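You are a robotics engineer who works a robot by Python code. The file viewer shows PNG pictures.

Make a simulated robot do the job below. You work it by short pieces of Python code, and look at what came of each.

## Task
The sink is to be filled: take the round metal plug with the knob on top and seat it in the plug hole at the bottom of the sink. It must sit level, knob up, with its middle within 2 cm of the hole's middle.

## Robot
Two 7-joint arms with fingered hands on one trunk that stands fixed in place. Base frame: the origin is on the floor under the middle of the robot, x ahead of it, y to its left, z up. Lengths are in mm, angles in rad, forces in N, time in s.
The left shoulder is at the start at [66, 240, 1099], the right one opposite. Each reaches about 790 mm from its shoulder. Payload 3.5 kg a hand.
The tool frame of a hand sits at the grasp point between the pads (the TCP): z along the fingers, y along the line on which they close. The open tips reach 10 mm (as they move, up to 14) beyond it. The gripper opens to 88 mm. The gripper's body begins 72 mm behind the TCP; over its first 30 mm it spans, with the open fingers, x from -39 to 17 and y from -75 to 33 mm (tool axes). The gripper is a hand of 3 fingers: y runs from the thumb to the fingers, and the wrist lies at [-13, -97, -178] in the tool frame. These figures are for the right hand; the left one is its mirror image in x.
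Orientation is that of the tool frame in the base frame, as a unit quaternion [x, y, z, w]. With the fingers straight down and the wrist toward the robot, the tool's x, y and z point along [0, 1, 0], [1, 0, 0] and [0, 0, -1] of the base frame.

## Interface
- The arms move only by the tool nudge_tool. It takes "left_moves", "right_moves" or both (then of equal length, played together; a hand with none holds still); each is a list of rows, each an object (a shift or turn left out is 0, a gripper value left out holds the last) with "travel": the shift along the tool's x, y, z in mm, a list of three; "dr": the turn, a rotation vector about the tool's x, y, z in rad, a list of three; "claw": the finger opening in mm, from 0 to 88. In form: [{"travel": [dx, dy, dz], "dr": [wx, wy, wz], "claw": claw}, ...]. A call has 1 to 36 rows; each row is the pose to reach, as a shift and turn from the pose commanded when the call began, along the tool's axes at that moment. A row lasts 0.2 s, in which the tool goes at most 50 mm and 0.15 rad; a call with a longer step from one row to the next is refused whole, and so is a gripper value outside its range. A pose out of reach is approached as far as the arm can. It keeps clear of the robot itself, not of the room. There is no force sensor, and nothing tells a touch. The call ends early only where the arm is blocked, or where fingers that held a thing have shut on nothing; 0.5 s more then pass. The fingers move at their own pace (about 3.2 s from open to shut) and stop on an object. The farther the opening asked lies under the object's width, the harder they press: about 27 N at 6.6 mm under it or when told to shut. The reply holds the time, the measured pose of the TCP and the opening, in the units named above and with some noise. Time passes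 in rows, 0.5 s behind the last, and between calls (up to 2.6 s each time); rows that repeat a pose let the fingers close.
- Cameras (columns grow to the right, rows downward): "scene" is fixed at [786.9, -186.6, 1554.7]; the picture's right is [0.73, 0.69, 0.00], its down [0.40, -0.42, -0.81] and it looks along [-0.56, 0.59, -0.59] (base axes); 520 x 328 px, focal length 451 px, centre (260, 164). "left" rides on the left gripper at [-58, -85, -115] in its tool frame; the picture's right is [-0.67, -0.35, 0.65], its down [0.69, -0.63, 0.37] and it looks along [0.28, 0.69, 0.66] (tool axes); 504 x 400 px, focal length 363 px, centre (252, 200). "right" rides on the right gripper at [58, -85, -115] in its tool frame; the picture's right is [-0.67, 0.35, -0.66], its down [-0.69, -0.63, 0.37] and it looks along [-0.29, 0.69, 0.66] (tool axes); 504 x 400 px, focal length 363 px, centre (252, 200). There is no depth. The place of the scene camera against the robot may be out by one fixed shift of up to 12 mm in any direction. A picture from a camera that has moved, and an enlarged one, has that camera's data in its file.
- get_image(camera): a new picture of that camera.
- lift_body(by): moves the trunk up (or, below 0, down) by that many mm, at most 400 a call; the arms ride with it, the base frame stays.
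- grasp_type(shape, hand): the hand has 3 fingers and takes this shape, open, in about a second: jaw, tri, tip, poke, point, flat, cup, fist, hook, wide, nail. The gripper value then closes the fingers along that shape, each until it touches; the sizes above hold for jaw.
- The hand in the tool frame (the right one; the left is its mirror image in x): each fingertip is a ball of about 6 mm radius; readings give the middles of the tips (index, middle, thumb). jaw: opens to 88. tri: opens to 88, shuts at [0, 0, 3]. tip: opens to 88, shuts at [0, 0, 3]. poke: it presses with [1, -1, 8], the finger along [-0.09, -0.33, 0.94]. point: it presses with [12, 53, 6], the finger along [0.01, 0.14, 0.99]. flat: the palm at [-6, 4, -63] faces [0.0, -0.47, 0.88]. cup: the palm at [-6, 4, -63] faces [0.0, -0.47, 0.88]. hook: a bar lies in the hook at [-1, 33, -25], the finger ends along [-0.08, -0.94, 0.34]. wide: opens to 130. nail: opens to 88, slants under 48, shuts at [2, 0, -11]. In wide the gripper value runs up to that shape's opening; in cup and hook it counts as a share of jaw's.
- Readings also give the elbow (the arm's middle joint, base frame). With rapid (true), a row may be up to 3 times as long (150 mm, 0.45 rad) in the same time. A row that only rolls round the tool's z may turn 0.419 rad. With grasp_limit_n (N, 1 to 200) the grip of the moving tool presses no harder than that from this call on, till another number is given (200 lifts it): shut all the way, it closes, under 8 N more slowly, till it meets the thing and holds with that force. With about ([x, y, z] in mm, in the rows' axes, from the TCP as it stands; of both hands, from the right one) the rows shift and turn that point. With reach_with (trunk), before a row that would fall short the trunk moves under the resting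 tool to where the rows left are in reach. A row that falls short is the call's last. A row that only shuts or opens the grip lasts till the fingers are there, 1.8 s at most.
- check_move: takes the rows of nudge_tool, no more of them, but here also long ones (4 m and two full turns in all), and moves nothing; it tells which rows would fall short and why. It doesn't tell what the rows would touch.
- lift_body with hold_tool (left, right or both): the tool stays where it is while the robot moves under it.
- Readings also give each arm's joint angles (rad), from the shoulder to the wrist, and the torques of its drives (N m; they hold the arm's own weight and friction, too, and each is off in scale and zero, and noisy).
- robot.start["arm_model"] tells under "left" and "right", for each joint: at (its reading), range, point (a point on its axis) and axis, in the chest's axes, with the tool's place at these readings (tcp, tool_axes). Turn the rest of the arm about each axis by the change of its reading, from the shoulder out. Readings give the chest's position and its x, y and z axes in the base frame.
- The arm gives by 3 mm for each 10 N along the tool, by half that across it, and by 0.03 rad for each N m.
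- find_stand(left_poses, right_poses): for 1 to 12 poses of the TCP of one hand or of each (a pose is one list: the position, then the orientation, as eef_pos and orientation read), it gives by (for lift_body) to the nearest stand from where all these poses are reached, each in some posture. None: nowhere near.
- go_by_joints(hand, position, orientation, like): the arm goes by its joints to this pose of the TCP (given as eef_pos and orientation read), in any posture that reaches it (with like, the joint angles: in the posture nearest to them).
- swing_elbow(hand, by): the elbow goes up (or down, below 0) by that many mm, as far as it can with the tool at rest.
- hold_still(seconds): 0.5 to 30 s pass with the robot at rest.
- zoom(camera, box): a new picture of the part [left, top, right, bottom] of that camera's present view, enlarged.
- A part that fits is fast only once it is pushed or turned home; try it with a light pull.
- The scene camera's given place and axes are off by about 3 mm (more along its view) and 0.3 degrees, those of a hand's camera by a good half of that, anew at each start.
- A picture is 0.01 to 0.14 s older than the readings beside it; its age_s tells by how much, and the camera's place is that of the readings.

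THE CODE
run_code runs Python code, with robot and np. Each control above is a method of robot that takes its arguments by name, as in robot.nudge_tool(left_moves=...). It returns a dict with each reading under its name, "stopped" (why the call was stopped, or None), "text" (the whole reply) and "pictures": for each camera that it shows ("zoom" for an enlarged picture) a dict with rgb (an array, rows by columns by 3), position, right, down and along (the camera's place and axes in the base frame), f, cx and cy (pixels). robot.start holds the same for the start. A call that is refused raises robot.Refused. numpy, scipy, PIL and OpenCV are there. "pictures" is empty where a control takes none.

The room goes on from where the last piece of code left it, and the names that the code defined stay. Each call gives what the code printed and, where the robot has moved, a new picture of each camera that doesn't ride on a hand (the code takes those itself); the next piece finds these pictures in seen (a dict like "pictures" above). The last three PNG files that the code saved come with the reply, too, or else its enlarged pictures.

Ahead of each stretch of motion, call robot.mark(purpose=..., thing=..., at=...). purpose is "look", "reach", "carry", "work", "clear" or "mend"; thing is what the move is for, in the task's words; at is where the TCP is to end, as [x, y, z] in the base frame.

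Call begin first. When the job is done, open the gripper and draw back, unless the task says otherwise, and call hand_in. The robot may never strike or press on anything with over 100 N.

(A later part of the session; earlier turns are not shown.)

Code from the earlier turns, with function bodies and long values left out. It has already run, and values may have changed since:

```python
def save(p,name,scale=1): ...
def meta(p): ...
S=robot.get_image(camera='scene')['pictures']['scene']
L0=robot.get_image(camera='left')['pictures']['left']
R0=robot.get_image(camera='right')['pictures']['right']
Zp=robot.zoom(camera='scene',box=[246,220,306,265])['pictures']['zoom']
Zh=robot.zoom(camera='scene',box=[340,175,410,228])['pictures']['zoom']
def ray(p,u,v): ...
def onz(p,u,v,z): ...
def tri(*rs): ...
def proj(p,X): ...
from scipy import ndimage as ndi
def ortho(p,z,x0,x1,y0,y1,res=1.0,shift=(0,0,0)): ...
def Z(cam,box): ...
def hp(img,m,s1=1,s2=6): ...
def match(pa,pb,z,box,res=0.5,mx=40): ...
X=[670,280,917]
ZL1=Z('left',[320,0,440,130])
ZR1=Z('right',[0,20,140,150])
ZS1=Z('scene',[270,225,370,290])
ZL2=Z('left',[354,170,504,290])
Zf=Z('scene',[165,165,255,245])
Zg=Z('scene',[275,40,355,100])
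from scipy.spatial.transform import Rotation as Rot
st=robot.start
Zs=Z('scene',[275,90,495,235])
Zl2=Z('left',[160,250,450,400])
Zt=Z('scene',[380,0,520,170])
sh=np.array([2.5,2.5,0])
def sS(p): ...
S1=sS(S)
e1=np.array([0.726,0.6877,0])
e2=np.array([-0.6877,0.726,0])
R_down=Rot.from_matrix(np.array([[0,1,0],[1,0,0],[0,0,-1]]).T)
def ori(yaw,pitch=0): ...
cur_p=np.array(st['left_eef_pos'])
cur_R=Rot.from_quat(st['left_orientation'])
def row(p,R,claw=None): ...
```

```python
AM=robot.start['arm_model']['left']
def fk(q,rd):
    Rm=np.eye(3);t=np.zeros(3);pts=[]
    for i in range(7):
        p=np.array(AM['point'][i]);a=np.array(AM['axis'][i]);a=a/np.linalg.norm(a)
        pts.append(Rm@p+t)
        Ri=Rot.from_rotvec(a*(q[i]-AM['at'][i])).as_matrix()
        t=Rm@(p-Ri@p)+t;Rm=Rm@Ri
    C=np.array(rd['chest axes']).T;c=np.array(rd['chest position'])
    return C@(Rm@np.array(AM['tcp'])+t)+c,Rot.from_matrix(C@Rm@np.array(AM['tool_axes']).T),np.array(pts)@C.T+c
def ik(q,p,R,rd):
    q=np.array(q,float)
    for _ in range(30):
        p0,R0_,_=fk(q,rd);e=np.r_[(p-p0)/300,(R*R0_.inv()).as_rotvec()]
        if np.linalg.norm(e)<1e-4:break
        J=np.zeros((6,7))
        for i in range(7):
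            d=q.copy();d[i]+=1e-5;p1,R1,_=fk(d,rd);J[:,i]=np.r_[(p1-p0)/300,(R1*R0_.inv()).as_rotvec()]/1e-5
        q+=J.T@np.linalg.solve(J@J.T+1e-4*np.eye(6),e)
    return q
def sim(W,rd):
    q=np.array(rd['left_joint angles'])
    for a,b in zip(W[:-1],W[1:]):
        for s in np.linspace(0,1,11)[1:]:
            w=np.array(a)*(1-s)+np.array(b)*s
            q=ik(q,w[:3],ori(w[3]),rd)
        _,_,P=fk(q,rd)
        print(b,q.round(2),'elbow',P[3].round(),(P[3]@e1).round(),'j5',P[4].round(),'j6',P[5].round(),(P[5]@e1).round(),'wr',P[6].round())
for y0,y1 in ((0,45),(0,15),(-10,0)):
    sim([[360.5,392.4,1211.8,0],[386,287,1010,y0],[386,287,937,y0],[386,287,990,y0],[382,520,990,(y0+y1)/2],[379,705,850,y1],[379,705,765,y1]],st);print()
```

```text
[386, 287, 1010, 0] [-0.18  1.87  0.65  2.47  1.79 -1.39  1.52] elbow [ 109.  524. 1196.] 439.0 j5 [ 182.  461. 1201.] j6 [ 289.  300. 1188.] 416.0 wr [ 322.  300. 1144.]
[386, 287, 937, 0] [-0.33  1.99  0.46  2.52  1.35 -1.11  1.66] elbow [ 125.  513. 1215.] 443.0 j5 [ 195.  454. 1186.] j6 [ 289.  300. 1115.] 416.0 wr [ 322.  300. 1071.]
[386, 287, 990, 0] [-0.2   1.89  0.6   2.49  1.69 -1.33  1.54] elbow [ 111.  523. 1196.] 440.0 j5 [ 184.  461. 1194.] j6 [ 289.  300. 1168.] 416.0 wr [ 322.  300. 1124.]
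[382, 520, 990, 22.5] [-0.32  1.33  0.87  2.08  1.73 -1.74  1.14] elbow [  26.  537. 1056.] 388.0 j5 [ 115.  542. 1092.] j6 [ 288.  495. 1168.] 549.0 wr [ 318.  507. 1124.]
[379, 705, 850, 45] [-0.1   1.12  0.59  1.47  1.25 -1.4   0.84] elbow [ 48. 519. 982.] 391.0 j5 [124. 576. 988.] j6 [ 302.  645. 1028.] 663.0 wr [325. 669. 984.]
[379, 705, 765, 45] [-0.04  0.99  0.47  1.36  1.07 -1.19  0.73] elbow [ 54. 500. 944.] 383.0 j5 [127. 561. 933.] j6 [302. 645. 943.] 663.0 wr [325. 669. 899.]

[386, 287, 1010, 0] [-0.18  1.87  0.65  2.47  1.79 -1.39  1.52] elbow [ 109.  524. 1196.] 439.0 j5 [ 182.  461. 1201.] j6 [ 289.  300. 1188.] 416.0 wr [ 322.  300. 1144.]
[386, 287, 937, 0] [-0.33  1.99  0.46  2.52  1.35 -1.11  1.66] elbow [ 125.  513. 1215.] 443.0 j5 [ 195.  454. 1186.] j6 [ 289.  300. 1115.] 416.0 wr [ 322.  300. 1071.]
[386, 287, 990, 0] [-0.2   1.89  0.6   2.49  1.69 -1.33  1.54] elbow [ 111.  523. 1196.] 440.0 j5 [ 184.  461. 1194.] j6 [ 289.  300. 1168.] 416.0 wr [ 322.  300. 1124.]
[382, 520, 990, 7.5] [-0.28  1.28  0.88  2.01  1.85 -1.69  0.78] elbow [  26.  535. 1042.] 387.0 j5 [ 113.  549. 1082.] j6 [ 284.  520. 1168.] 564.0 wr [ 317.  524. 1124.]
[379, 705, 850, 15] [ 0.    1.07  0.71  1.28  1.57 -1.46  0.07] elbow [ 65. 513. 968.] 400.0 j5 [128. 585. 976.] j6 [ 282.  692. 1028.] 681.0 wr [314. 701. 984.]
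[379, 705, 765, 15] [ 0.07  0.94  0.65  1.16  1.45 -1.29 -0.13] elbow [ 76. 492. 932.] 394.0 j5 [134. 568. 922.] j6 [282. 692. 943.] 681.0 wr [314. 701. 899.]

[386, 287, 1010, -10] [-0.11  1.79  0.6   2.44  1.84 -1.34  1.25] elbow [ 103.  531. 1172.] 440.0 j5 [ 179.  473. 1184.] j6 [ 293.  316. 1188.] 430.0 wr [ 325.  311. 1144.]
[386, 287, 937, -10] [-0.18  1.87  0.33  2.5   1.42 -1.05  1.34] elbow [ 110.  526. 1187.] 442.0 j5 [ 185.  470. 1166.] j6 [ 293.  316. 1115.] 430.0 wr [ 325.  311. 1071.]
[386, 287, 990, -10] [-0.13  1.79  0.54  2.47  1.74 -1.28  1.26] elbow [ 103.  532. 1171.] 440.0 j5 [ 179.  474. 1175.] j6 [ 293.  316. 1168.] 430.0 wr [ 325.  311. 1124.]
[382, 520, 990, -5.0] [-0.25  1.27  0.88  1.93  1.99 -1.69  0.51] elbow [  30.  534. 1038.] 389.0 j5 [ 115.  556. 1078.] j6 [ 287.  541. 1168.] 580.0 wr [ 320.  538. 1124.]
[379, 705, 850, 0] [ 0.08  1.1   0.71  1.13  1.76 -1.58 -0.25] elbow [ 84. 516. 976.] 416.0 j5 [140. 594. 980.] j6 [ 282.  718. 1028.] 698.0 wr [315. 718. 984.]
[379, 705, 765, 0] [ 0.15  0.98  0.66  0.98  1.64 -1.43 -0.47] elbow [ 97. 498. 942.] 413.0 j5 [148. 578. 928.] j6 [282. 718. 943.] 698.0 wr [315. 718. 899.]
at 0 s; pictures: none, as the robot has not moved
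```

```python
import copy
def sdf(P):
    a,b,z=P@e1,P@e2,P[2]
    # counter block e1>420, z<918, basin cut out
    dz=z-918
    if 548<a<914 and 21<b<480: dh=min(a-548,914-a,b-21,480-b)
    elif a<420: dh=420-a
    else: dh=0
    return np.hypot(dh,max(dz,0)) if (dh>0 or dz>0) else dz
def clear(P):
    seg=[(P[1],P[3]),(P[3],P[4]),(P[4],P[5]),(P[5],P[6])]
    return [round(min(sdf(a+(b-a)*s) for s in np.linspace(0,1,21))) for a,b in seg]
def sim(W,rd,verbose=True):
    q=np.array(rd['left_joint angles'])
    for a,b in zip(W[:-1],W[1:]):
        for s in np.linspace(0,1,9)[1:]:
            w=np.array(a)*(1-s)+np.array(b)*s
            q=ik(q,w[:3],ori(w[3]),rd)
        _,_,P=fk(q,rd)
        if verbose: print(b,q.round(2),'elbow',P[3].round(),clear(P))
    return q
for y0,y1 in ((30,45),(15,45),(-25,45),(-25,70),(0,80)):
    q=sim([[360.5,392.4,1211.8,0],[386,287,937,y0],[382,520,990,(y0+y1)/2],[379,705,765,y1]],st);print()
# self motion at the final pose
def null(q,rd):
    p0,R0_,_=fk(q,rd);J=np.zeros((6,7))
    for i in range(7):
        d=q.copy();d[i]+=1e-5;p1,R1,_=fk(d,rd);J[:,i]=np.r_[(p1-p0)/300,(R1*R0_.inv()).as_rotvec()]/1e-5
    n=np.linalg.svd(J)[2][-1]
    if fk(q+n*1e-3,rd)[2][3][2]<fk(q,rd)[2][3][2]: n=-n
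    return n
q=sim([[360.5,392.4,1211.8,0],[386,287,937,0],[382,520,990,22],[379,705,765,45]],st,False)
for k in range(40):
    q=ik(q+0.08*null(q,st),np.array([379,705,765]),ori(45),st)
    if k%4==3:P=fk(q,st)[2];print(q.round(2),P[3].round(),clear(P))
```

```text
[386, 287, 937, 30] [-0.48  2.3   0.61  2.51  1.51 -1.39  2.45] elbow [ 179.  461. 1271.] [273, 307, 200, 153]
[382, 520, 990, 37.5] [-0.31  1.38  0.82  2.12  1.68 -1.87  1.53] elbow [  36.  540. 1070.] [153, 153, 184, 207]
[379, 705, 765, 45] [-0.04  0.99  0.47  1.36  1.07 -1.19  0.73] elbow [ 54. 500. 944.] [45, 15, 15, 117]

[386, 287, 937, 15] [-0.35  2.18  0.47  2.53  1.37 -1.22  2.1 ] elbow [ 152.  485. 1254.] [269, 295, 198, 153]
[382, 520, 990, 30.0] [-0.3   1.34  0.84  2.11  1.7  -1.82  1.33] elbow [  32.  538. 1058.] [143, 143, 176, 208]
[379, 705, 765, 45] [-0.02  0.97  0.5   1.36  1.06 -1.22  0.71] elbow [ 56. 496. 938.] [43, 10, 10, 117]

[386, 287, 937, -25] [ 0.07  1.5   0.23  2.45  1.67 -1.31  0.87] elbow [ 101.  540. 1079.] [161, 161, 173, 153]
[382, 520, 990, 10.0] [-0.36  1.32  0.9   2.02  1.82 -1.63  0.83] elbow [  20.  536. 1057.] [144, 144, 174, 210]
[379, 705, 765, 45] [-0.05  1.    0.46  1.36  1.08 -1.18  0.73] elbow [ 53. 501. 947.] [47, 17, 17, 117]

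[386, 287, 937, -25] [ 0.07  1.5   0.23  2.45  1.67 -1.31  0.87] elbow [ 101.  540. 1079.] [161, 161, 173, 153]
[382, 520, 990, 22.5] [-0.39  1.36  0.89  2.08  1.73 -1.68  1.13] elbow [  21.  538. 1069.] [155, 155, 183, 208]
[379, 705, 765, 70] [-0.02  1.13  0.24  1.39  0.97 -1.36  1.47] elbow [ 67. 516. 974.] [58, 38, 34, 122]

[386, 287, 937, 0] [-0.14  2.03  0.25  2.53  1.34 -1.06  1.68] elbow [ 126.  508. 1227.] [260, 276, 197, 153]
[382, 520, 990, 40.0] [-0.35  1.42  0.83  2.13  1.68 -1.86  1.59] elbow [  36.  541. 1081.] [164, 164, 192, 207]
[379, 705, 765, 80] [ 0.03  1.18  0.14  1.37  1.   -1.47  1.73] elbow [ 81. 520. 985.] [67, 46, 41, 129]

[-0.12  1.14  0.32  1.35  1.15 -1.04  0.82] [ 47. 518. 982.] [71, 44, 37, 117]
[-0.18  1.31  0.14  1.35  1.21 -0.88  0.92] [  50.  533. 1024.] [107, 77, 57, 117]
[-0.19  1.46 -0.05  1.34  1.26 -0.71  1.01] [  63.  540. 1063.] [145, 107, 75, 117]
[-0.13  1.6  -0.28  1.35  1.28 -0.56  1.09] [  80.  542. 1094.] [176, 130, 87, 117]
[-0.01  1.68 -0.53  1.36  1.28 -0.45  1.16] [  95.  541. 1114.] [194, 146, 94, 117]
[ 0.16  1.74 -0.78  1.37  1.27 -0.38  1.22] [ 107.  539. 1126.] [203, 155, 98, 117]
[ 0.35  1.76 -1.02  1.38  1.24 -0.33  1.27] [ 116.  538. 1134.] [208, 161, 100, 117]
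[ 0.55  1.78 -1.26  1.38  1.2  -0.29  1.32] [ 123.  536. 1140.] [212, 165, 102, 117]
[ 0.75  1.79 -1.5   1.39  1.16 -0.26  1.37] [ 130.  534. 1145.] [216, 169, 103, 117]
[ 0.95  1.78 -1.73  1.38  1.11 -0.23  1.43] [ 137.  532. 1149.] [219, 172, 104, 117]
at 0 s; pictures: none, as the robot has not moved
```

```python
from scipy.special import comb
cur_p=np.array(st['left_eef_pos']);cur_R=R_down;cur_yaw=0.;cur_claw=88.
def bez(ctrl,s):
    n=len(ctrl)-1;return sum(comb(n,i)*s**i*(1-s)**(n-i)*np.array(c,float) for i,c in enumerate(ctrl))
def plan(ctrl,yaw,claw,n):
    ctrl=[cur_p]+list(ctrl)
    ss=np.linspace(0,1,400);P=np.array([bez(ctrl,s) for s in ss]);Ls=np.r_[0,np.cumsum(np.linalg.norm(np.diff(P,axis=0),axis=1))]
    out=[]
    for k in range(1,n+1):
        t=k/n;e=0.35*t+0.65*(3*t*t-2*t**3)
        s=np.interp(e*Ls[-1],Ls,ss)
        out.append((bez(ctrl,s),cur_yaw+(yaw-cur_yaw)*e,claw))
    return out
def show(r):
    for k in ('stopped','time','left_eef_pos','left_orientation','left_gripper_width','left_fingertips','left_joint angles','left_joint torques','left_elbow','chest position','chest axes'): print(k,r.get(k))
def go(pl):
    global cur_p,cur_R,cur_yaw,rd
    rd=robot.nudge_tool(left_moves=[row(p,ori(y),c) for p,y,c in pl])
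    cur_p,cur_yaw=np.array(pl[-1][0]),pl[-1][1];cur_R=ori(cur_yaw)
    show(rd);return rd
pl=plan([[386,287,1090],[386,287,995]],-15,48,9)
print(robot.check_move(left_moves=[row(p,ori(y),c) for p,y,c in pl]+[row([386,287,935],ori(-15))])['text'])
robot.mark(purpose='reach',thing='the round metal plug with the knob',at=[386,287,937])
go(pl)
L1=robot.get_image(camera='left')['pictures']['left'];save(L1,'a.png',2)
c=proj(L1,[386,287,925]);print(c)
ZL3=Z('left',[c[0]-100,c[1]-80,c[0]+100,min(400,c[1]+80)]);save(ZL3,'b.png',2)
ZS3=Z('scene',[220,180,340,262]);save(ZS3,'c.png',2)
```

```text
every row is in reach
left fingertips at the last pose, as now bent (base frame): [[429.0, 268.0, 933.0], [434.0, 281.0, 932.0], [335.0, 299.0, 934.0]]
stopped None
time 3.0
left_eef_pos [381.6, 286.2, 994.7]
left_orientation [0.793, 0.609, 0.0, 0.002]
left_gripper_width 46.0
left_fingertips [[-4.8, 29.9, 2.9], [9.1, 30.2, 4.1], [0.5, -29.7, 1.8]]
left_joint angles [-0.152, 1.745, 0.604, 2.461, 1.808, -1.293, 1.134]
left_joint torques [4.45, 7.12, 5.21, -1.6, -0.22, 0.14, 0.11]
left_elbow [96.8, 534.4, 1157.7]
chest position [31.6, 1.6, 1105.2]
chest axes [[0.981, -0.0003, -0.1943], [0.0, 1.0, -0.0016], [0.1943, 0.0015, 0.981]]
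[340.20949423 296.8311269 ]
at 3 s; pictures: scene, a.png, b.png, c.png
```

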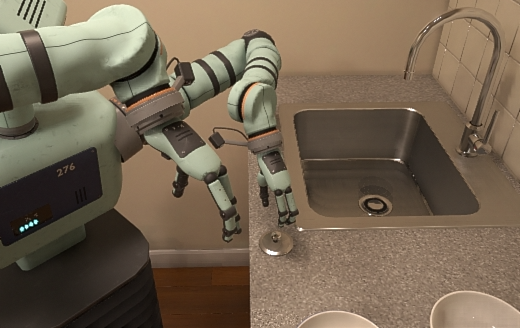

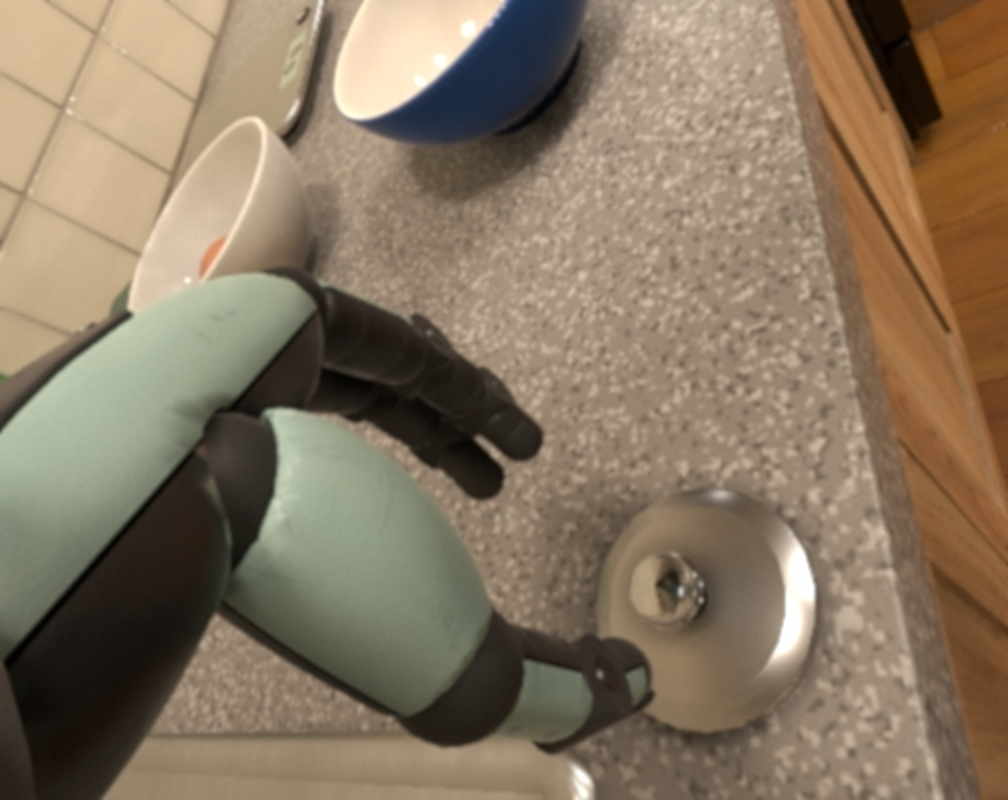

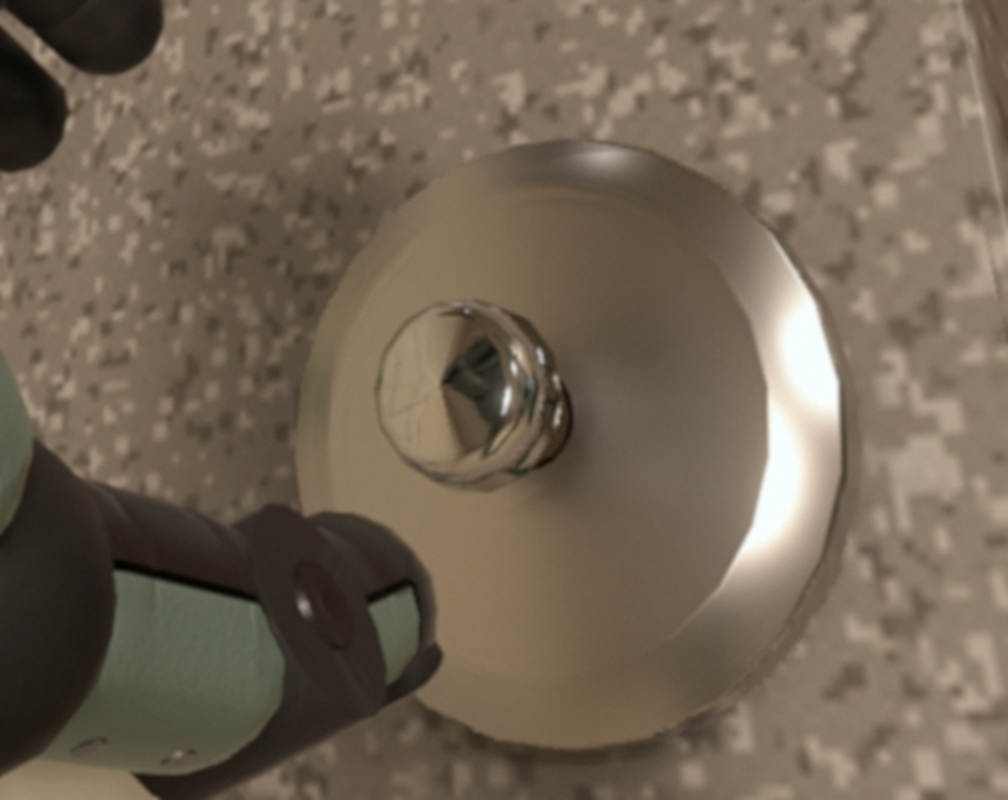

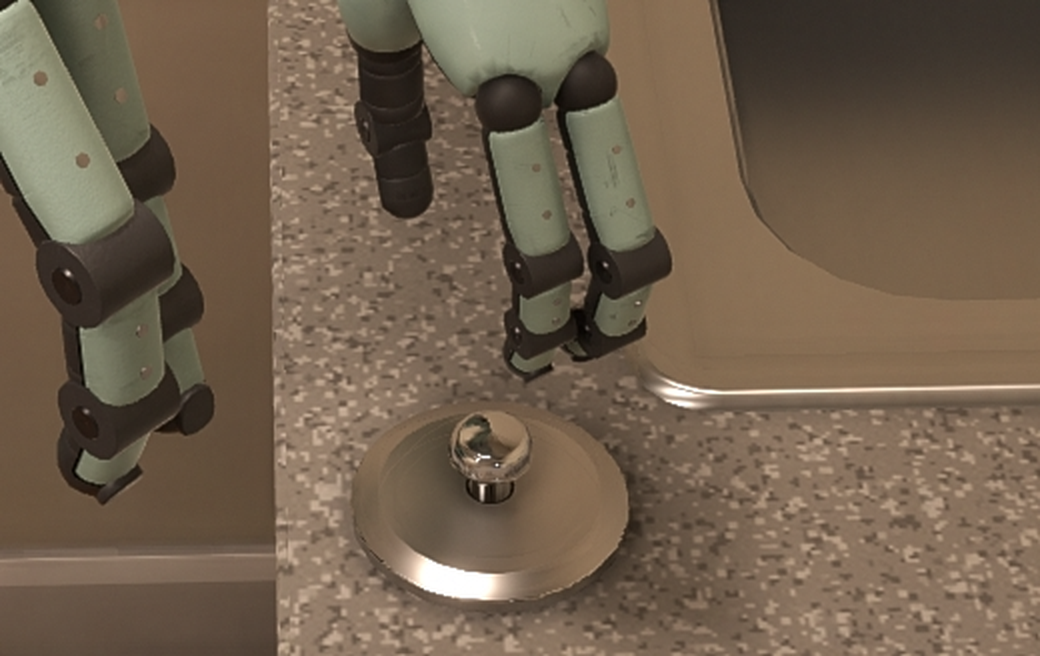

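```python
for i in range(3):
    r=robot.get_image(camera='left');print({k:r.get(k) for k in ('time','left_eef_pos','left_orientation','left_gripper_width')},r['pictures']['left']['position'])
print(meta(L1),meta(ZL3))
ZL4=Z('left',[180,80,400,255])
for z in (905,908,911,914,917):
    print(z,match(ZL4,ZL2,z,(420,540,240,350)),match(ZL4,ZS1,z,(420,540,200,350)))
from scipy.optimize import least_squares
def circ(p,pts,z,sc=2):
    P=np.array([onz(p,u/sc,v/sc,z)[:2] for u,v in pts])
    f=lambda c:np.linalg.norm(P-c[:2],axis=1)-c[2]
    s=least_squares(f,np.r_[P.mean(0),30]);return s.x.round(1),np.abs(s.fun).max().round(2)
rimL=[(580,139),(700,172),(790,255),(838,380),(825,545),(750,675),(660,735),(570,750),(470,728),(297,440),(320,320),(390,218),(480,160)]
rimS=[(269,335),(290,255),(370,183),(520,147),(660,178),(750,252),(777,335),(750,420),(665,488),(540,513),(400,490),(300,420)]
for z in (912,915,918,921): print(z,circ(ZL3,rimL,z),circ(Zp,rimS,z))
for z in (928,932,936,940,944): print(z,onz(ZL3,470/2,396/2,z).round(1),onz(Zp,525/2,231/2,z).round(1),'apex',onz(ZL3,443/2,382/2,z).round(1),onz(Zp,526/2,205/2,z).round(1))
R=Rot.from_quat(rd['left_orientation'])
for t in rd['left_fingertips']:
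    X=np.array(rd['left_eef_pos'])+R.apply(t);print(2*proj(ZL3,X),2*proj(L1,X),2*proj(ZS3,X))
```

```text
{'time': None, 'left_eef_pos': None, 'left_orientation': None, 'left_gripper_width': None} [ 284.2  251.4 1109.1]
{'time': None, 'left_eef_pos': None, 'left_orientation': None, 'left_gripper_width': None} [ 284.2  251.4 1109.1]
{'time': None, 'left_eef_pos': None, 'left_orientation': None, 'left_gripper_width': None} [ 284.2  251.4 1109.1]
{'position': array([ 284.2,  251.4, 1109.1]), 'right': array([-0.5078, -0.5604, -0.6542]), 'down': array([-0.4311,  0.8229, -0.3702]), 'along': array([ 0.7458,  0.0941, -0.6595]), 'f': 362.8, 'cx': 252.0, 'cy': 200.0, 'age_s': 0.048} {'position': array([ 284.2,  251.4, 1109.1]), 'right': array([-0.5078, -0.5604, -0.6542]), 'down': array([-0.4311,  0.8229, -0.3702]), 'along': array([ 0.7458,  0.0941, -0.6595]), 'f': 907.0, 'cx': 32.0, 'cy': -40.0, 'age_s': 0.048}
905 (array([1.5, 1. ]), 0.285) (array([14., -5.]), 0.506)
908 (array([0.5, 0.5]), 0.291) (array([ 9.5, -3. ]), 0.533)
911 (array([-1. , -0.5]), 0.291) (array([ 5.5, -1. ]), 0.509)
914 (array([-2.5, -1.5]), 0.28) (array([1., 1.]), 0.473)
917 (array([-4., -2.]), 0.268) (array([-3.5,  3. ]), 0.38)
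912 (array([387.9, 288.4,  34.4]), np.float64(0.38)) (array([378.5, 290.9,  34.2]), np.float64(0.48))
915 (array([386.3, 287.8,  33.8]), np.float64(0.37)) (array([380.4, 288.6,  34. ]), np.float64(0.47))
918 (array([384.7, 287.2,  33.3]), np.float64(0.36)) (array([382.3, 286.4,  33.9]), np.float64(0.47))
921 (array([383.1, 286.7,  32.8]), np.float64(0.36)) (array([384.2, 284.2,  33.7]), np.float64(0.47))
928 [388.3 288.4 928. ] [377.3 292.1 928. ] apex [392.  289.3 928. ] [374.1 295.9 928. ]
932 [386.  287.6 932. ] [379.9 289.1 932. ] apex [389.6 288.5 932. ] [376.7 292.8 932. ]
936 [383.7 286.8 936. ] [382.5 286.  936. ] apex [387.2 287.7 936. ] [379.4 289.7 936. ]
940 [381.4 286.  940. ] [385.1 283.  940. ] apex [384.8 286.8 940. ] [382.  286.6 940. ]
944 [379.1 285.2 944. ] [387.7 279.9 944. ] apex [382.4 286.  944. ] [384.6 283.5 944. ]
[70.20089787  3.39309786] [506.48035915 433.35723914] [548.77121951 354.77579936]
[-18.24383528 100.8169973 ] [471.10246589 472.32679892] [600.18625251 337.26498682]
[298.30433928 589.02630578] [597.72173571 667.61052231] [426.52700688 195.15810561]
at 3 s; pictures: 033_zoom.png
```

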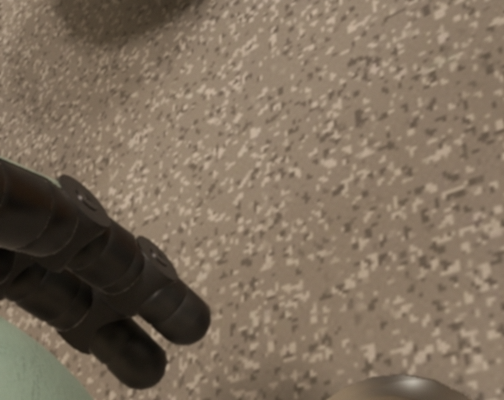

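```python
off=np.array(rd['left_eef_pos'])-cur_p;print(off)
tgt=np.array([387.5,288.2,934.5])
robot.mark(purpose='reach',thing='the round metal plug with the knob',at=tgt.tolist())
c=tgt-off*np.array([0.8,0.8,0.8])
go(plan([[c[0],c[1],965],c],-15,42,5))
L2=robot.get_image(camera='left')['pictures']['left']
ZL5=Z('left',[190,180,390,340]);save(ZL5,'a.png',2);print(meta(ZL5))
ZS5=Z('scene',[240,210,312,262]);save(ZS5,'b.png',2)
```

```text
[-4.4 -0.8 -0.3]
stopped None
time 4.5
left_eef_pos [387.8, 286.8, 935.8]
left_orientation [0.794, 0.608, 0.0, 0.001]
left_gripper_width 40.9
left_fingertips [[-4.9, 27.1, 3.0], [9.0, 26.9, 4.1], [-0.3, -27.0, 2.7]]
left_joint angles [-0.183, 1.824, 0.346, 2.482, 1.466, -1.033, 1.182]
left_joint torques [5.05, 6.77, 5.26, -1.32, -0.14, 0.13, 0.05]
left_elbow [103.3, 531.9, 1172.6]
chest position [31.7, 1.7, 1105.2]
chest axes [[0.9809, -0.0003, -0.1943], [0.0, 1.0, -0.0016], [0.1943, 0.0016, 0.9809]]
{'position': array([ 289.7,  252. , 1049.6]), 'right': array([-0.5073, -0.5607, -0.6544]), 'down': array([-0.4317,  0.8226, -0.3701]), 'along': array([ 0.7458,  0.0948, -0.6593]), 'f': 907.0, 'cx': 157.0, 'cy': 50.0, 'age_s': 0.026}
at 4 s; pictures: scene, a.png, b.png
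```

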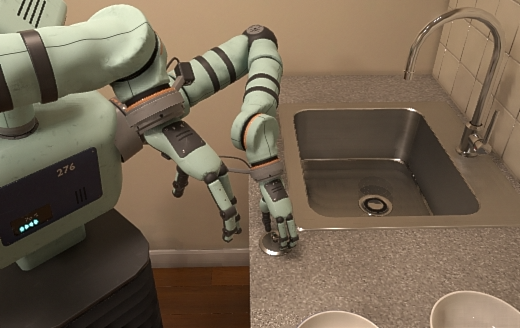

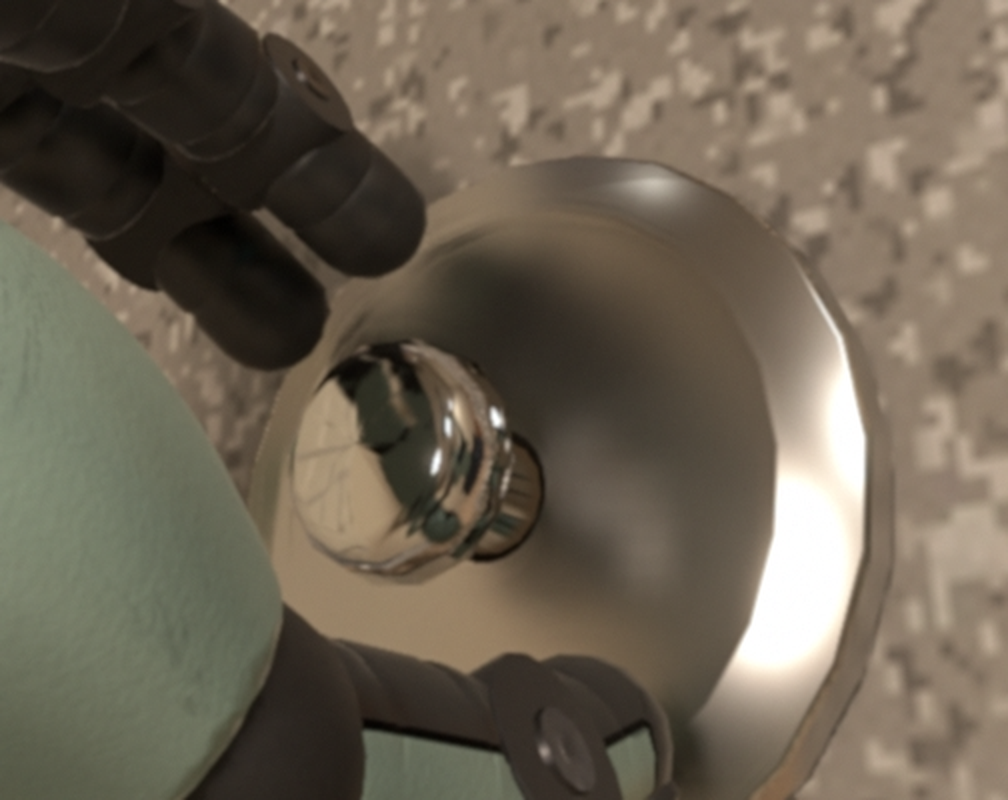

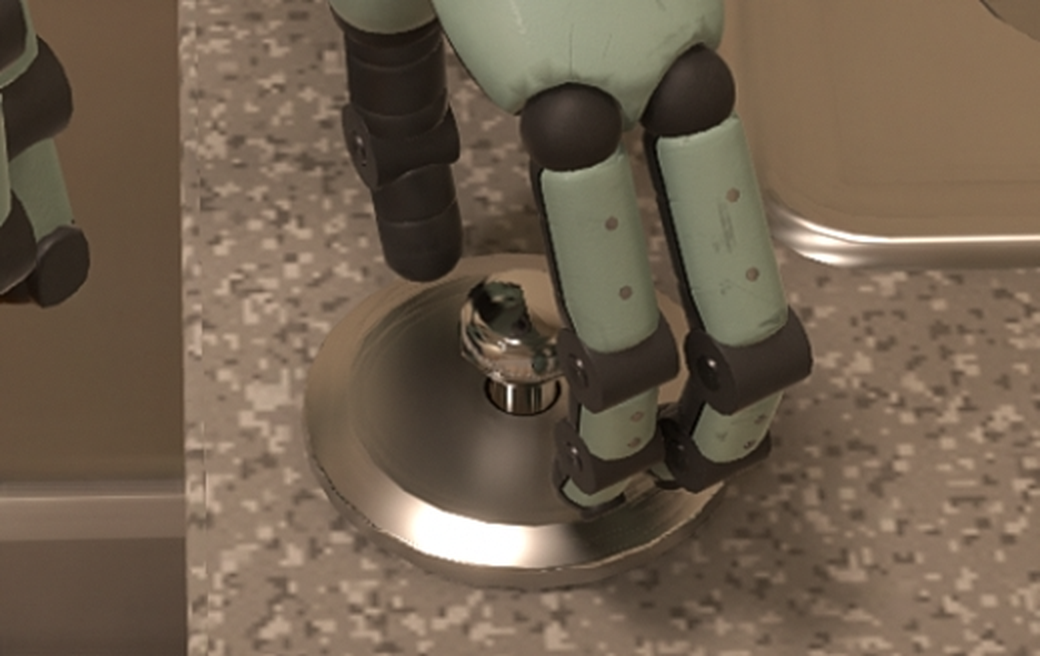

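```python
R=Rot.from_quat(rd['left_orientation']);T=np.array(rd['left_eef_pos'])
tips=[T+R.apply(t) for t in rd['left_fingertips']]
oL=np.array([(366,216),(269,310),(590,735)])-np.array([2*proj(ZL5,X) for X in tips]);print(oL)
oS=np.array([(592,468),(675,448),(422,240)])-np.array([2*proj(ZS5,X) for X in tips]);print(oS)
kL=(np.array([403,462])-oL.mean(0))/2;kS=(np.array([524,330])-oS[[0,2,2]].mean(0))/2
K,e=tri(ray(ZL5,*kL),ray(ZS5,*kS));print(K,e,R.inv().apply(K-T))
```

```text
[[40.16886274 20.09748962]
 [32.00627308 13.08701263]
 [53.83282139 11.0453861 ]]
[[-34.28627746 -11.21382726]
 [-27.38822119   0.04755142]
 [-34.32819822  -8.21693463]]
[388.17990244 287.76728846 936.15232516] [0.3365410818215588, 0.33654108182142106] [ 1.03245647  0.11510442 -0.35339844]
at 4 s; pictures: none, as the robot has not moved
```

```python
robot.mark(purpose='reach',thing='the round metal plug with the knob',at=[388,287,936])
rd=robot.nudge_tool(left_moves=[{'claw':0}],grasp_limit_n=14);show(rd)
ZL6=Z('left',[190,180,410,360]);save(ZL6,'a.png',2)
ZS6=Z('scene',[240,210,312,262]);save(ZS6,'b.png',2)
```

```text
stopped None
time 6.5
left_eef_pos [387.9, 286.9, 935.8]
left_orientation [0.793, 0.609, 0.0, 0.001]
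left_gripper_width 12.9
left_fingertips [[-5.3, 9.0, 2.8], [8.7, 9.3, 2.4], [0.1, -12.7, 2.5]]
left_joint angles [-0.183, 1.822, 0.346, 2.482, 1.466, -1.033, 1.182]
left_joint torques [4.91, 6.53, 5.6, -1.18, -0.18, 0.06, 0.08]
left_elbow [103.3, 531.9, 1172.6]
chest position [31.7, 1.7, 1105.2]
chest axes [[0.9809, -0.0003, -0.1944], [0.0, 1.0, -0.0016], [0.1944, 0.0016, 0.9809]]
at 7 s; pictures: scene, a.png, b.png
```

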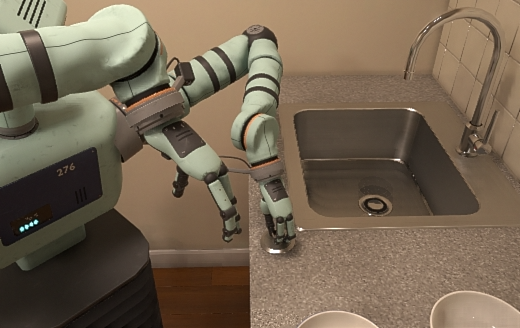

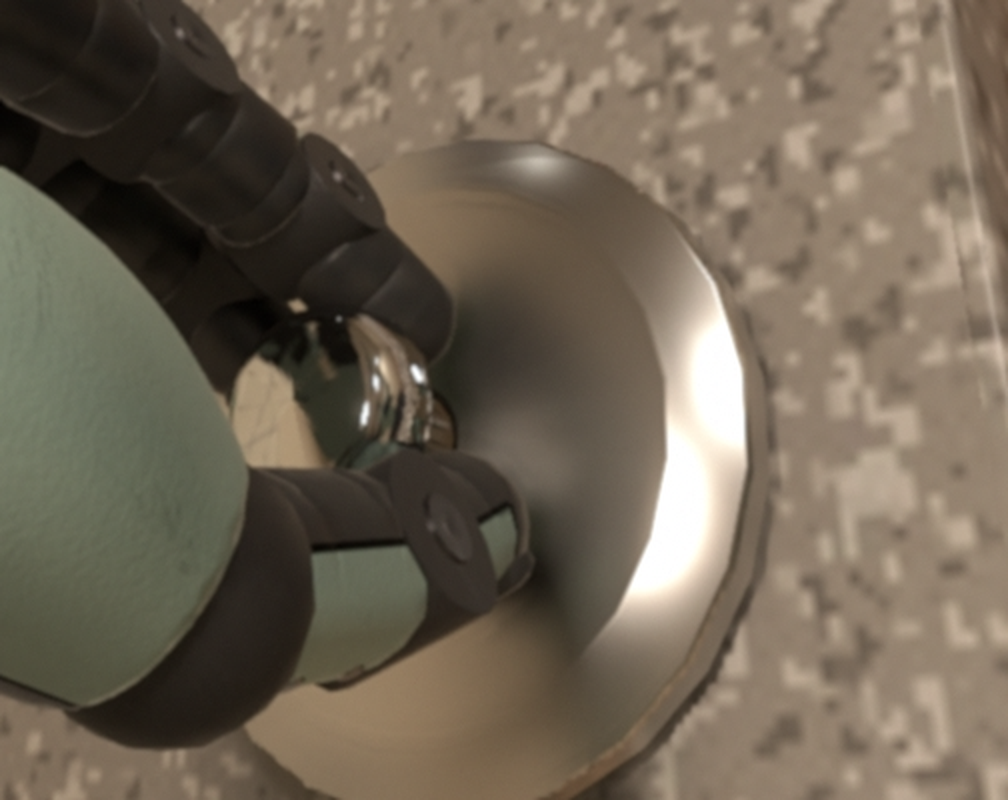

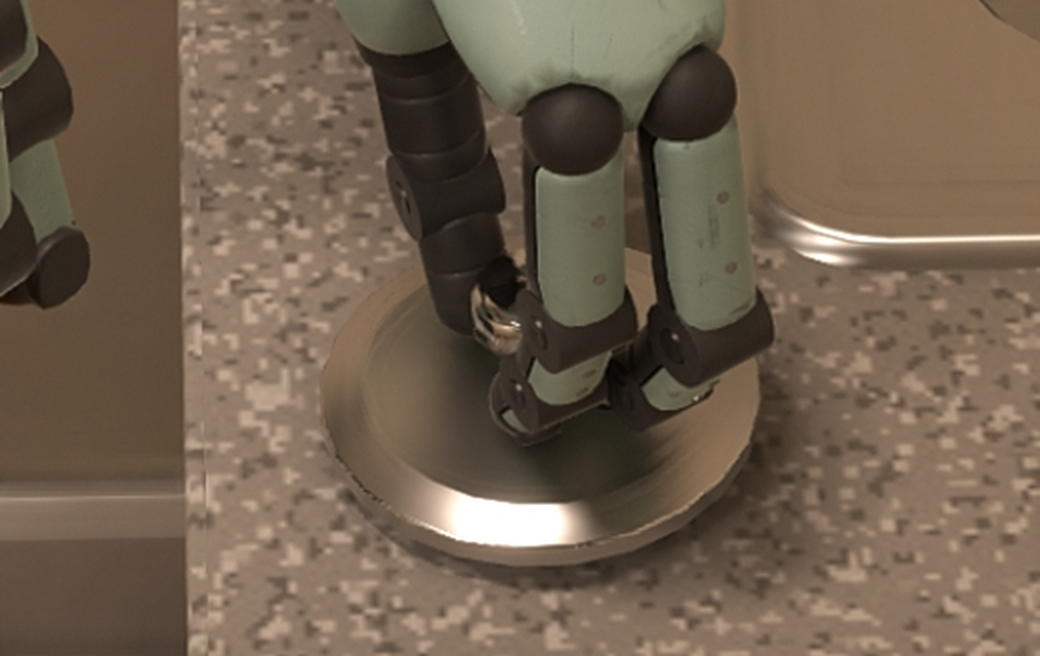

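```python
for dz,dx,pitch in ((0,0,11.2),(80,0,11.2),(80,-20,4),(110,0,11.2),(110,-30,0),(130,-30,0)):
  for y1 in (45,65):
    r2=dict(rd);r2['chest position']=[31.7+dx,1.7,1105.2+dz];r2['chest axes']=Rot.from_euler('y',pitch,degrees=True).as_matrix().T.tolist()
    q=sim([[388,287,936+dz,-15],[382,560,990,y1*0.6],[380,703,850,y1],[380,703,768,y1]],r2,False)
    p,_,P=fk(q,r2);print(dz,dx,pitch,y1,q.round(2),p.round(),P[3].round(),clear(P))
```

```text
0 0 11.2 45 [-0.1   1.1   0.37  1.36  1.13 -1.1   0.81] [380. 703. 768.] [ 47. 514. 972.] [63, 37, 34, 118]
0 0 11.2 65 [-0.08  1.24  0.16  1.4   1.04 -1.22  1.44] [380. 703. 768.] [  62.  527. 1003.] [86, 61, 50, 120]
80 0 11.2 45 [ 0.    1.01  0.21  1.17  1.01 -0.88  0.7 ] [380. 703. 768.] [  66.  498. 1021.] [107, 69, 53, 118]
80 0 11.2 65 [ 0.04  1.08  0.05  1.21  0.84 -1.05  1.35] [380. 703. 768.] [  80.  506. 1034.] [117, 80, 61, 120]
80 -20 4 45 [ 0.01  1.    0.11  1.08  0.99 -0.87  0.68] [380. 703. 768.] [  69.  495. 1023.] [109, 70, 53, 118]
80 -20 4 65 [ 0.06  1.09 -0.11  1.12  0.85 -1.02  1.36] [380. 703. 768.] [  82.  505. 1041.] [124, 85, 64, 120]
110 0 11.2 45 [ 0.05  0.97  0.15  1.06  0.98 -0.78  0.65] [380. 703. 768.] [  78.  491. 1041.] [125, 83, 60, 118]
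110 0 11.2 65 [ 0.1   1.02  0.01  1.11  0.78 -0.97  1.32] [380. 703. 768.] [  90.  496. 1049.] [132, 90, 66, 120]
110 -30 0 45 [ 0.11  1.14 -0.43  0.92  1.12 -0.58  0.79] [380. 703. 768.] [  91.  508. 1085.] [167, 119, 80, 118]
110 -30 0 65 [ 0.16  1.11 -0.45  0.96  0.88 -0.85  1.42] [380. 703. 768.] [ 102.  503. 1080.] [162, 115, 80, 120]
130 -30 0 45 [ 0.16  1.09 -0.46  0.82  1.14 -0.52  0.71] [380. 703. 768.] [ 102.  499. 1093.] [175, 125, 82, 118]
130 -30 0 65 [ 0.19  1.05 -0.45  0.86  0.84 -0.79  1.37] [380. 703. 768.] [ 112.  493. 1086.] [168, 119, 81, 120]
at 7 s; pictures: none, as the robot has not moved
```

```python
robot.mark(purpose='carry',thing='the round metal plug with the knob',at=[388,287,1036])
rd=robot.lift_body(by=100);show(rd);print(rd['right_eef_pos'])
ZL7=Z('left',[190,180,410,360]);save(ZL7,'a.png',2)
ZS7=Z('scene',[230,150,330,225]);save(ZS7,'b.png',2)
```

```text
stopped None
time 8.3
left_eef_pos [389.9, 287.4, 1033.5]
left_orientation [0.793, 0.609, -0.003, 0.002]
left_gripper_width 10.9
left_fingertips [[-5.6, 8.7, 3.1], [9.8, 9.2, 2.2], [0.1, -12.7, 2.5]]
left_joint angles [-0.4, 2.311, 0.225, 2.334, 1.206, -0.485, 1.335]
left_joint torques [7.07, 4.16, 4.67, -2.07, -0.09, 0.03, 0.03]
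left_elbow [118.3, 465.5, 1392.6]
chest position [-4.2, 1.9, 1208.8]
chest axes [[0.9968, -0.0001, -0.0798], [0.0, 1.0, -0.0014], [0.0798, 0.0014, 0.9968]]
[463.4, 64.4, 1289.7]
at 8 s; pictures: scene, a.png, b.png
```

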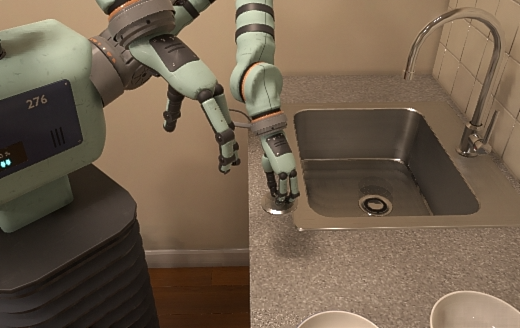

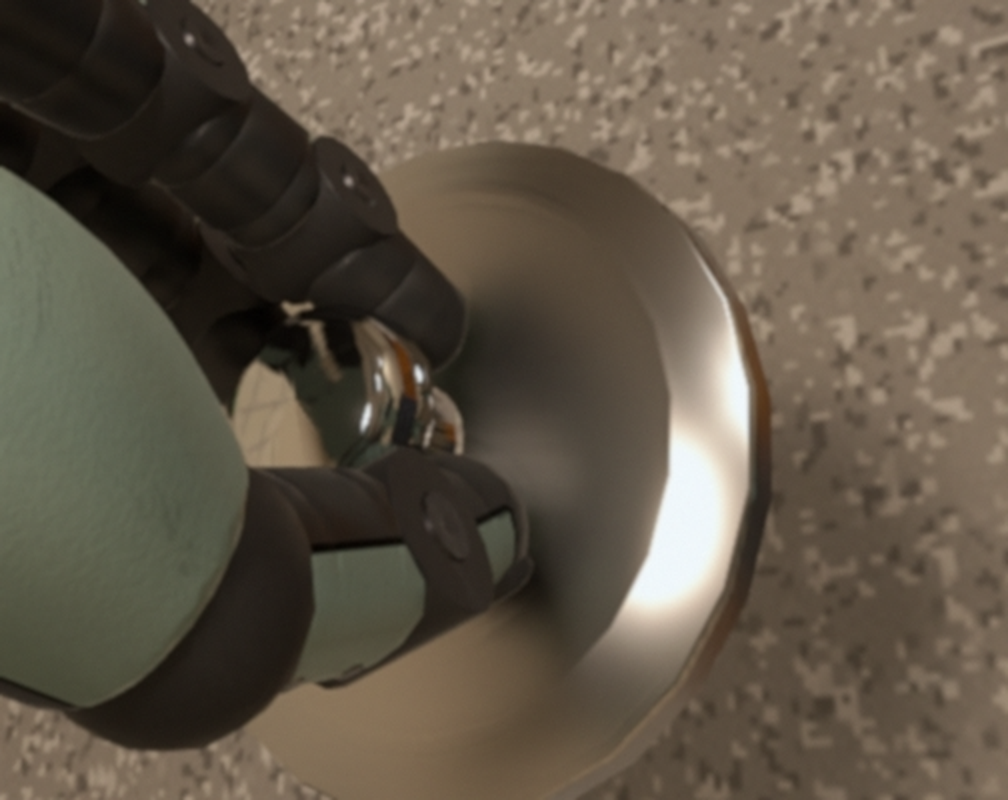

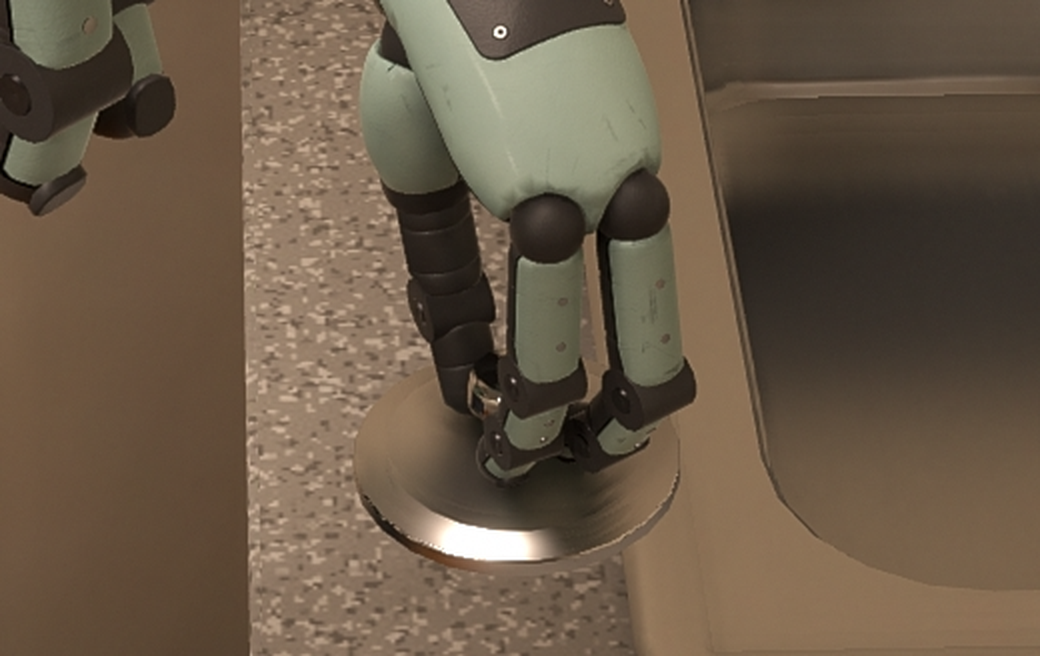

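```python
def fitdisc(obs,c0,r=None):
    def f(x):
        c=x[:3];n=np.array([x[3],x[4],1.]);n/=np.linalg.norm(n);out=[]
        for p,pts in obs:
            for u,v in pts:
                o,d=ray(p,u,v);P=o+d*((c-o)@n)/(d@n);out.append(np.linalg.norm(P-c)-(r or x[5]))
        return out
    s=least_squares(f,np.r_[c0,0,0,33]);return s.x,np.abs(s.fun).max()
dL=np.array([38,15])/2/907.;dS=np.array([-34,-8])/2/ZS5['f']
def cor(p,pts,d): return np.array(pts)/2-d*p['f']
rl=[(400,163),(500,142),(590,160),(670,212),(728,298),(752,400),(745,520),(705,630),(640,720),(580,785),(265,748),(310,790)]
rs=[(354,455),(375,403),(420,372),(362,495),(410,537),(510,561),(600,546),(660,505),(680,460)]
x,e=fitdisc([(ZL7,cor(ZL7,rl,dL)),(ZS7,cor(ZS7,rs,dS))],[388,287,1015]);print(x.round(3),e)
R=Rot.from_quat(rd['left_orientation']);T=np.array(rd['left_eef_pos']);print(R.inv().apply(x[:3]-T))
x0,e=fitdisc([(ZL3,cor(ZL3,rimL,dL)),(Zp,cor(Zp,rimS,dS))],[388,287,915]);print(x0.round(3),e)
cur_p=np.array(rd['left_eef_pos']);cur_R=ori(-15);cur_yaw=-15
pl=plan([[386,500,1030],[374,690,960],[376,702,880]],52,None,15)
q=np.array(rd['left_joint angles']);sp=np.array([391,718,1119])
for p,y,_ in pl+[(np.array([379,705,z]),52,None) for z in (840,800,765)]:
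    q=ik(q,p,ori(y),rd);pp,_,P=fk(q,rd)
    print(p.round(),round(y),q.round(2),P[3].round(),clear(P),[round(min(np.linalg.norm(X-sp-[0,0,h]) for h in (0,40,80))) for X in (P[5],P[6],p+[0,0,70])])
print(robot.check_move(left_moves=[row(p,ori(y),c) for p,y,c in pl]+[row([379,705,760],ori(52))])['text'])
```

```text
[ 3.903620e+02  2.899870e+02  1.022423e+03 -3.800000e-02 -1.400000e-02
  3.357200e+01] 0.5516952373942914
[ 2.69815114 -0.21580589 11.05802098]
[ 3.88379e+02  2.88061e+02  9.19529e+02 -1.90000e-02 -9.00000e-03
  3.37560e+01] 0.770928798649706
[ 390.  302. 1033.] -13 [-0.38  2.29  0.18  2.31  1.22 -0.49  1.32] [ 113.  469. 1386.] [375, 417, 293, 249] [393, 394, 416]
[ 389.  324. 1032.] -10 [-0.3   2.24  0.09  2.3   1.25 -0.51  1.28] [ 101.  478. 1379.] [374, 412, 292, 248] [378, 376, 395]
[ 388.  351. 1030.] -6 [-0.17  2.19 -0.06  2.29  1.28 -0.54  1.24] [  86.  488. 1371.] [372, 405, 290, 246] [358, 354, 367]
[ 388.  383. 1027.] -1 [-0.02  2.17 -0.26  2.26  1.29 -0.53  1.23] [  74.  493. 1368.] [370, 402, 287, 243] [335, 328, 335]
[ 387.  419. 1023.] 4 [ 0.04  2.2  -0.4   2.21  1.26 -0.47  1.25] [  69.  490. 1373.] [369, 405, 282, 239] [310, 299, 300]
[ 385.  457. 1016.] 10 [ 0.06  2.21 -0.5   2.14  1.24 -0.42  1.27] [  67.  490. 1374.] [369, 404, 276, 232] [284, 269, 263]
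[ 384.  497. 1008.] 16 [ 0.05  2.2  -0.55  2.06  1.24 -0.4   1.28] [  67.  493. 1370.] [369, 398, 267, 225] [257, 238, 225]
[382. 536. 997.] 21 [ 0.02  2.16 -0.58  1.96  1.26 -0.39  1.28] [  67.  499. 1359.] [369, 388, 257, 217] [231, 207, 189]
[381. 574. 984.] 27 [-0.01  2.1  -0.58  1.86  1.3  -0.41  1.27] [  68.  509. 1342.] [368, 373, 246, 210] [204, 177, 158]
[379. 610. 969.] 33 [-0.03  2.01 -0.56  1.74  1.34 -0.47  1.25] [  66.  519. 1318.] [363, 352, 235, 204] [181, 151, 135]
[378. 642. 951.] 38 [-0.03  1.91 -0.54  1.63  1.36 -0.54  1.23] [  63.  530. 1289.] [351, 326, 223, 198] [160, 132, 125]
[377. 668. 932.] 43 [ 0.    1.79 -0.53  1.52  1.36 -0.62  1.22] [  62.  537. 1257.] [332, 297, 211, 192] [142, 121, 128]
[376. 687. 913.] 47 [ 0.05  1.7  -0.53  1.42  1.33 -0.67  1.23] [  63.  541. 1229.] [310, 270, 199, 185] [133, 121, 141]
[376. 698. 894.] 50 [ 0.09  1.62 -0.54  1.35  1.29 -0.71  1.25] [  67.  541. 1206.] [288, 248, 187, 178] [131, 128, 157]
[376. 702. 880.] 52 [ 0.11  1.57 -0.55  1.31  1.25 -0.74  1.29] [  70.  540. 1191.] [273, 233, 177, 172] [134, 136, 170]
[379 705 840] 52 [ 0.16  1.44 -0.57  1.2   1.17 -0.71  1.24] [  78.  535. 1155.] [237, 194, 145, 151] [153, 167, 210]
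[379 705 800] 52 [ 0.2   1.33 -0.6   1.08  1.1  -0.66  1.2 ] [  87.  526. 1123.] [205, 158, 112, 129] [182, 203, 250]
[379 705 765] 52 [ 0.24  1.23 -0.62  0.95  1.06 -0.59  1.13] [  99.  515. 1095.] [177, 128, 84, 117] [211, 235, 285]
every row is in reach
left fingertips at the last pose, as now bent (base frame): [[386.0, 708.0, 759.0], [375.0, 718.0, 760.0], [370.0, 695.0, 760.0]]
at 8 s; pictures: scene
```

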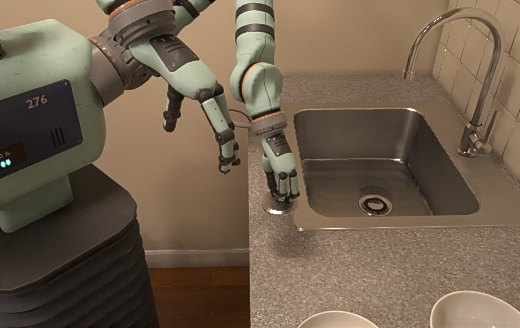

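```python
robot.mark(purpose='carry',thing='the round metal plug, to the plug hole',at=[379,705,763])
pl=plan([[386,500,1030],[372,688,950],[376,701,878]],52,None,15)
go(pl)
L8=robot.get_image(camera='left')['pictures']['left'];save(L8,'a.png',2)
ZL8=Z('left',[264,210,504,400]);save(ZL8,'b.png',2)
ZS8=Z('scene',[300,110,470,220]);save(ZS8,'c.png',2)
```

```text
stopped None
time 11.9
left_eef_pos [375.0, 700.3, 881.7]
left_orientation [0.329, 0.944, 0.0, 0.002]
left_gripper_width 9.3
left_fingertips [[-5.6, 8.7, 3.1], [8.8, 8.2, 2.7], [0.2, -12.5, 1.9]]
left_joint angles [0.103, 1.611, -0.579, 1.349, 1.243, -0.703, 1.325]
left_joint torques [5.31, 13.15, 6.0, -1.66, -0.19, 0.04, 0.1]
left_elbow [70.7, 541.9, 1201.2]
chest position [-4.0, 2.3, 1209.7]
chest axes [[0.9968, -0.0002, -0.08], [0.0, 1.0, -0.0022], [0.08, 0.0022, 0.9968]]
at 12 s; pictures: scene, a.png, b.png, c.png
```

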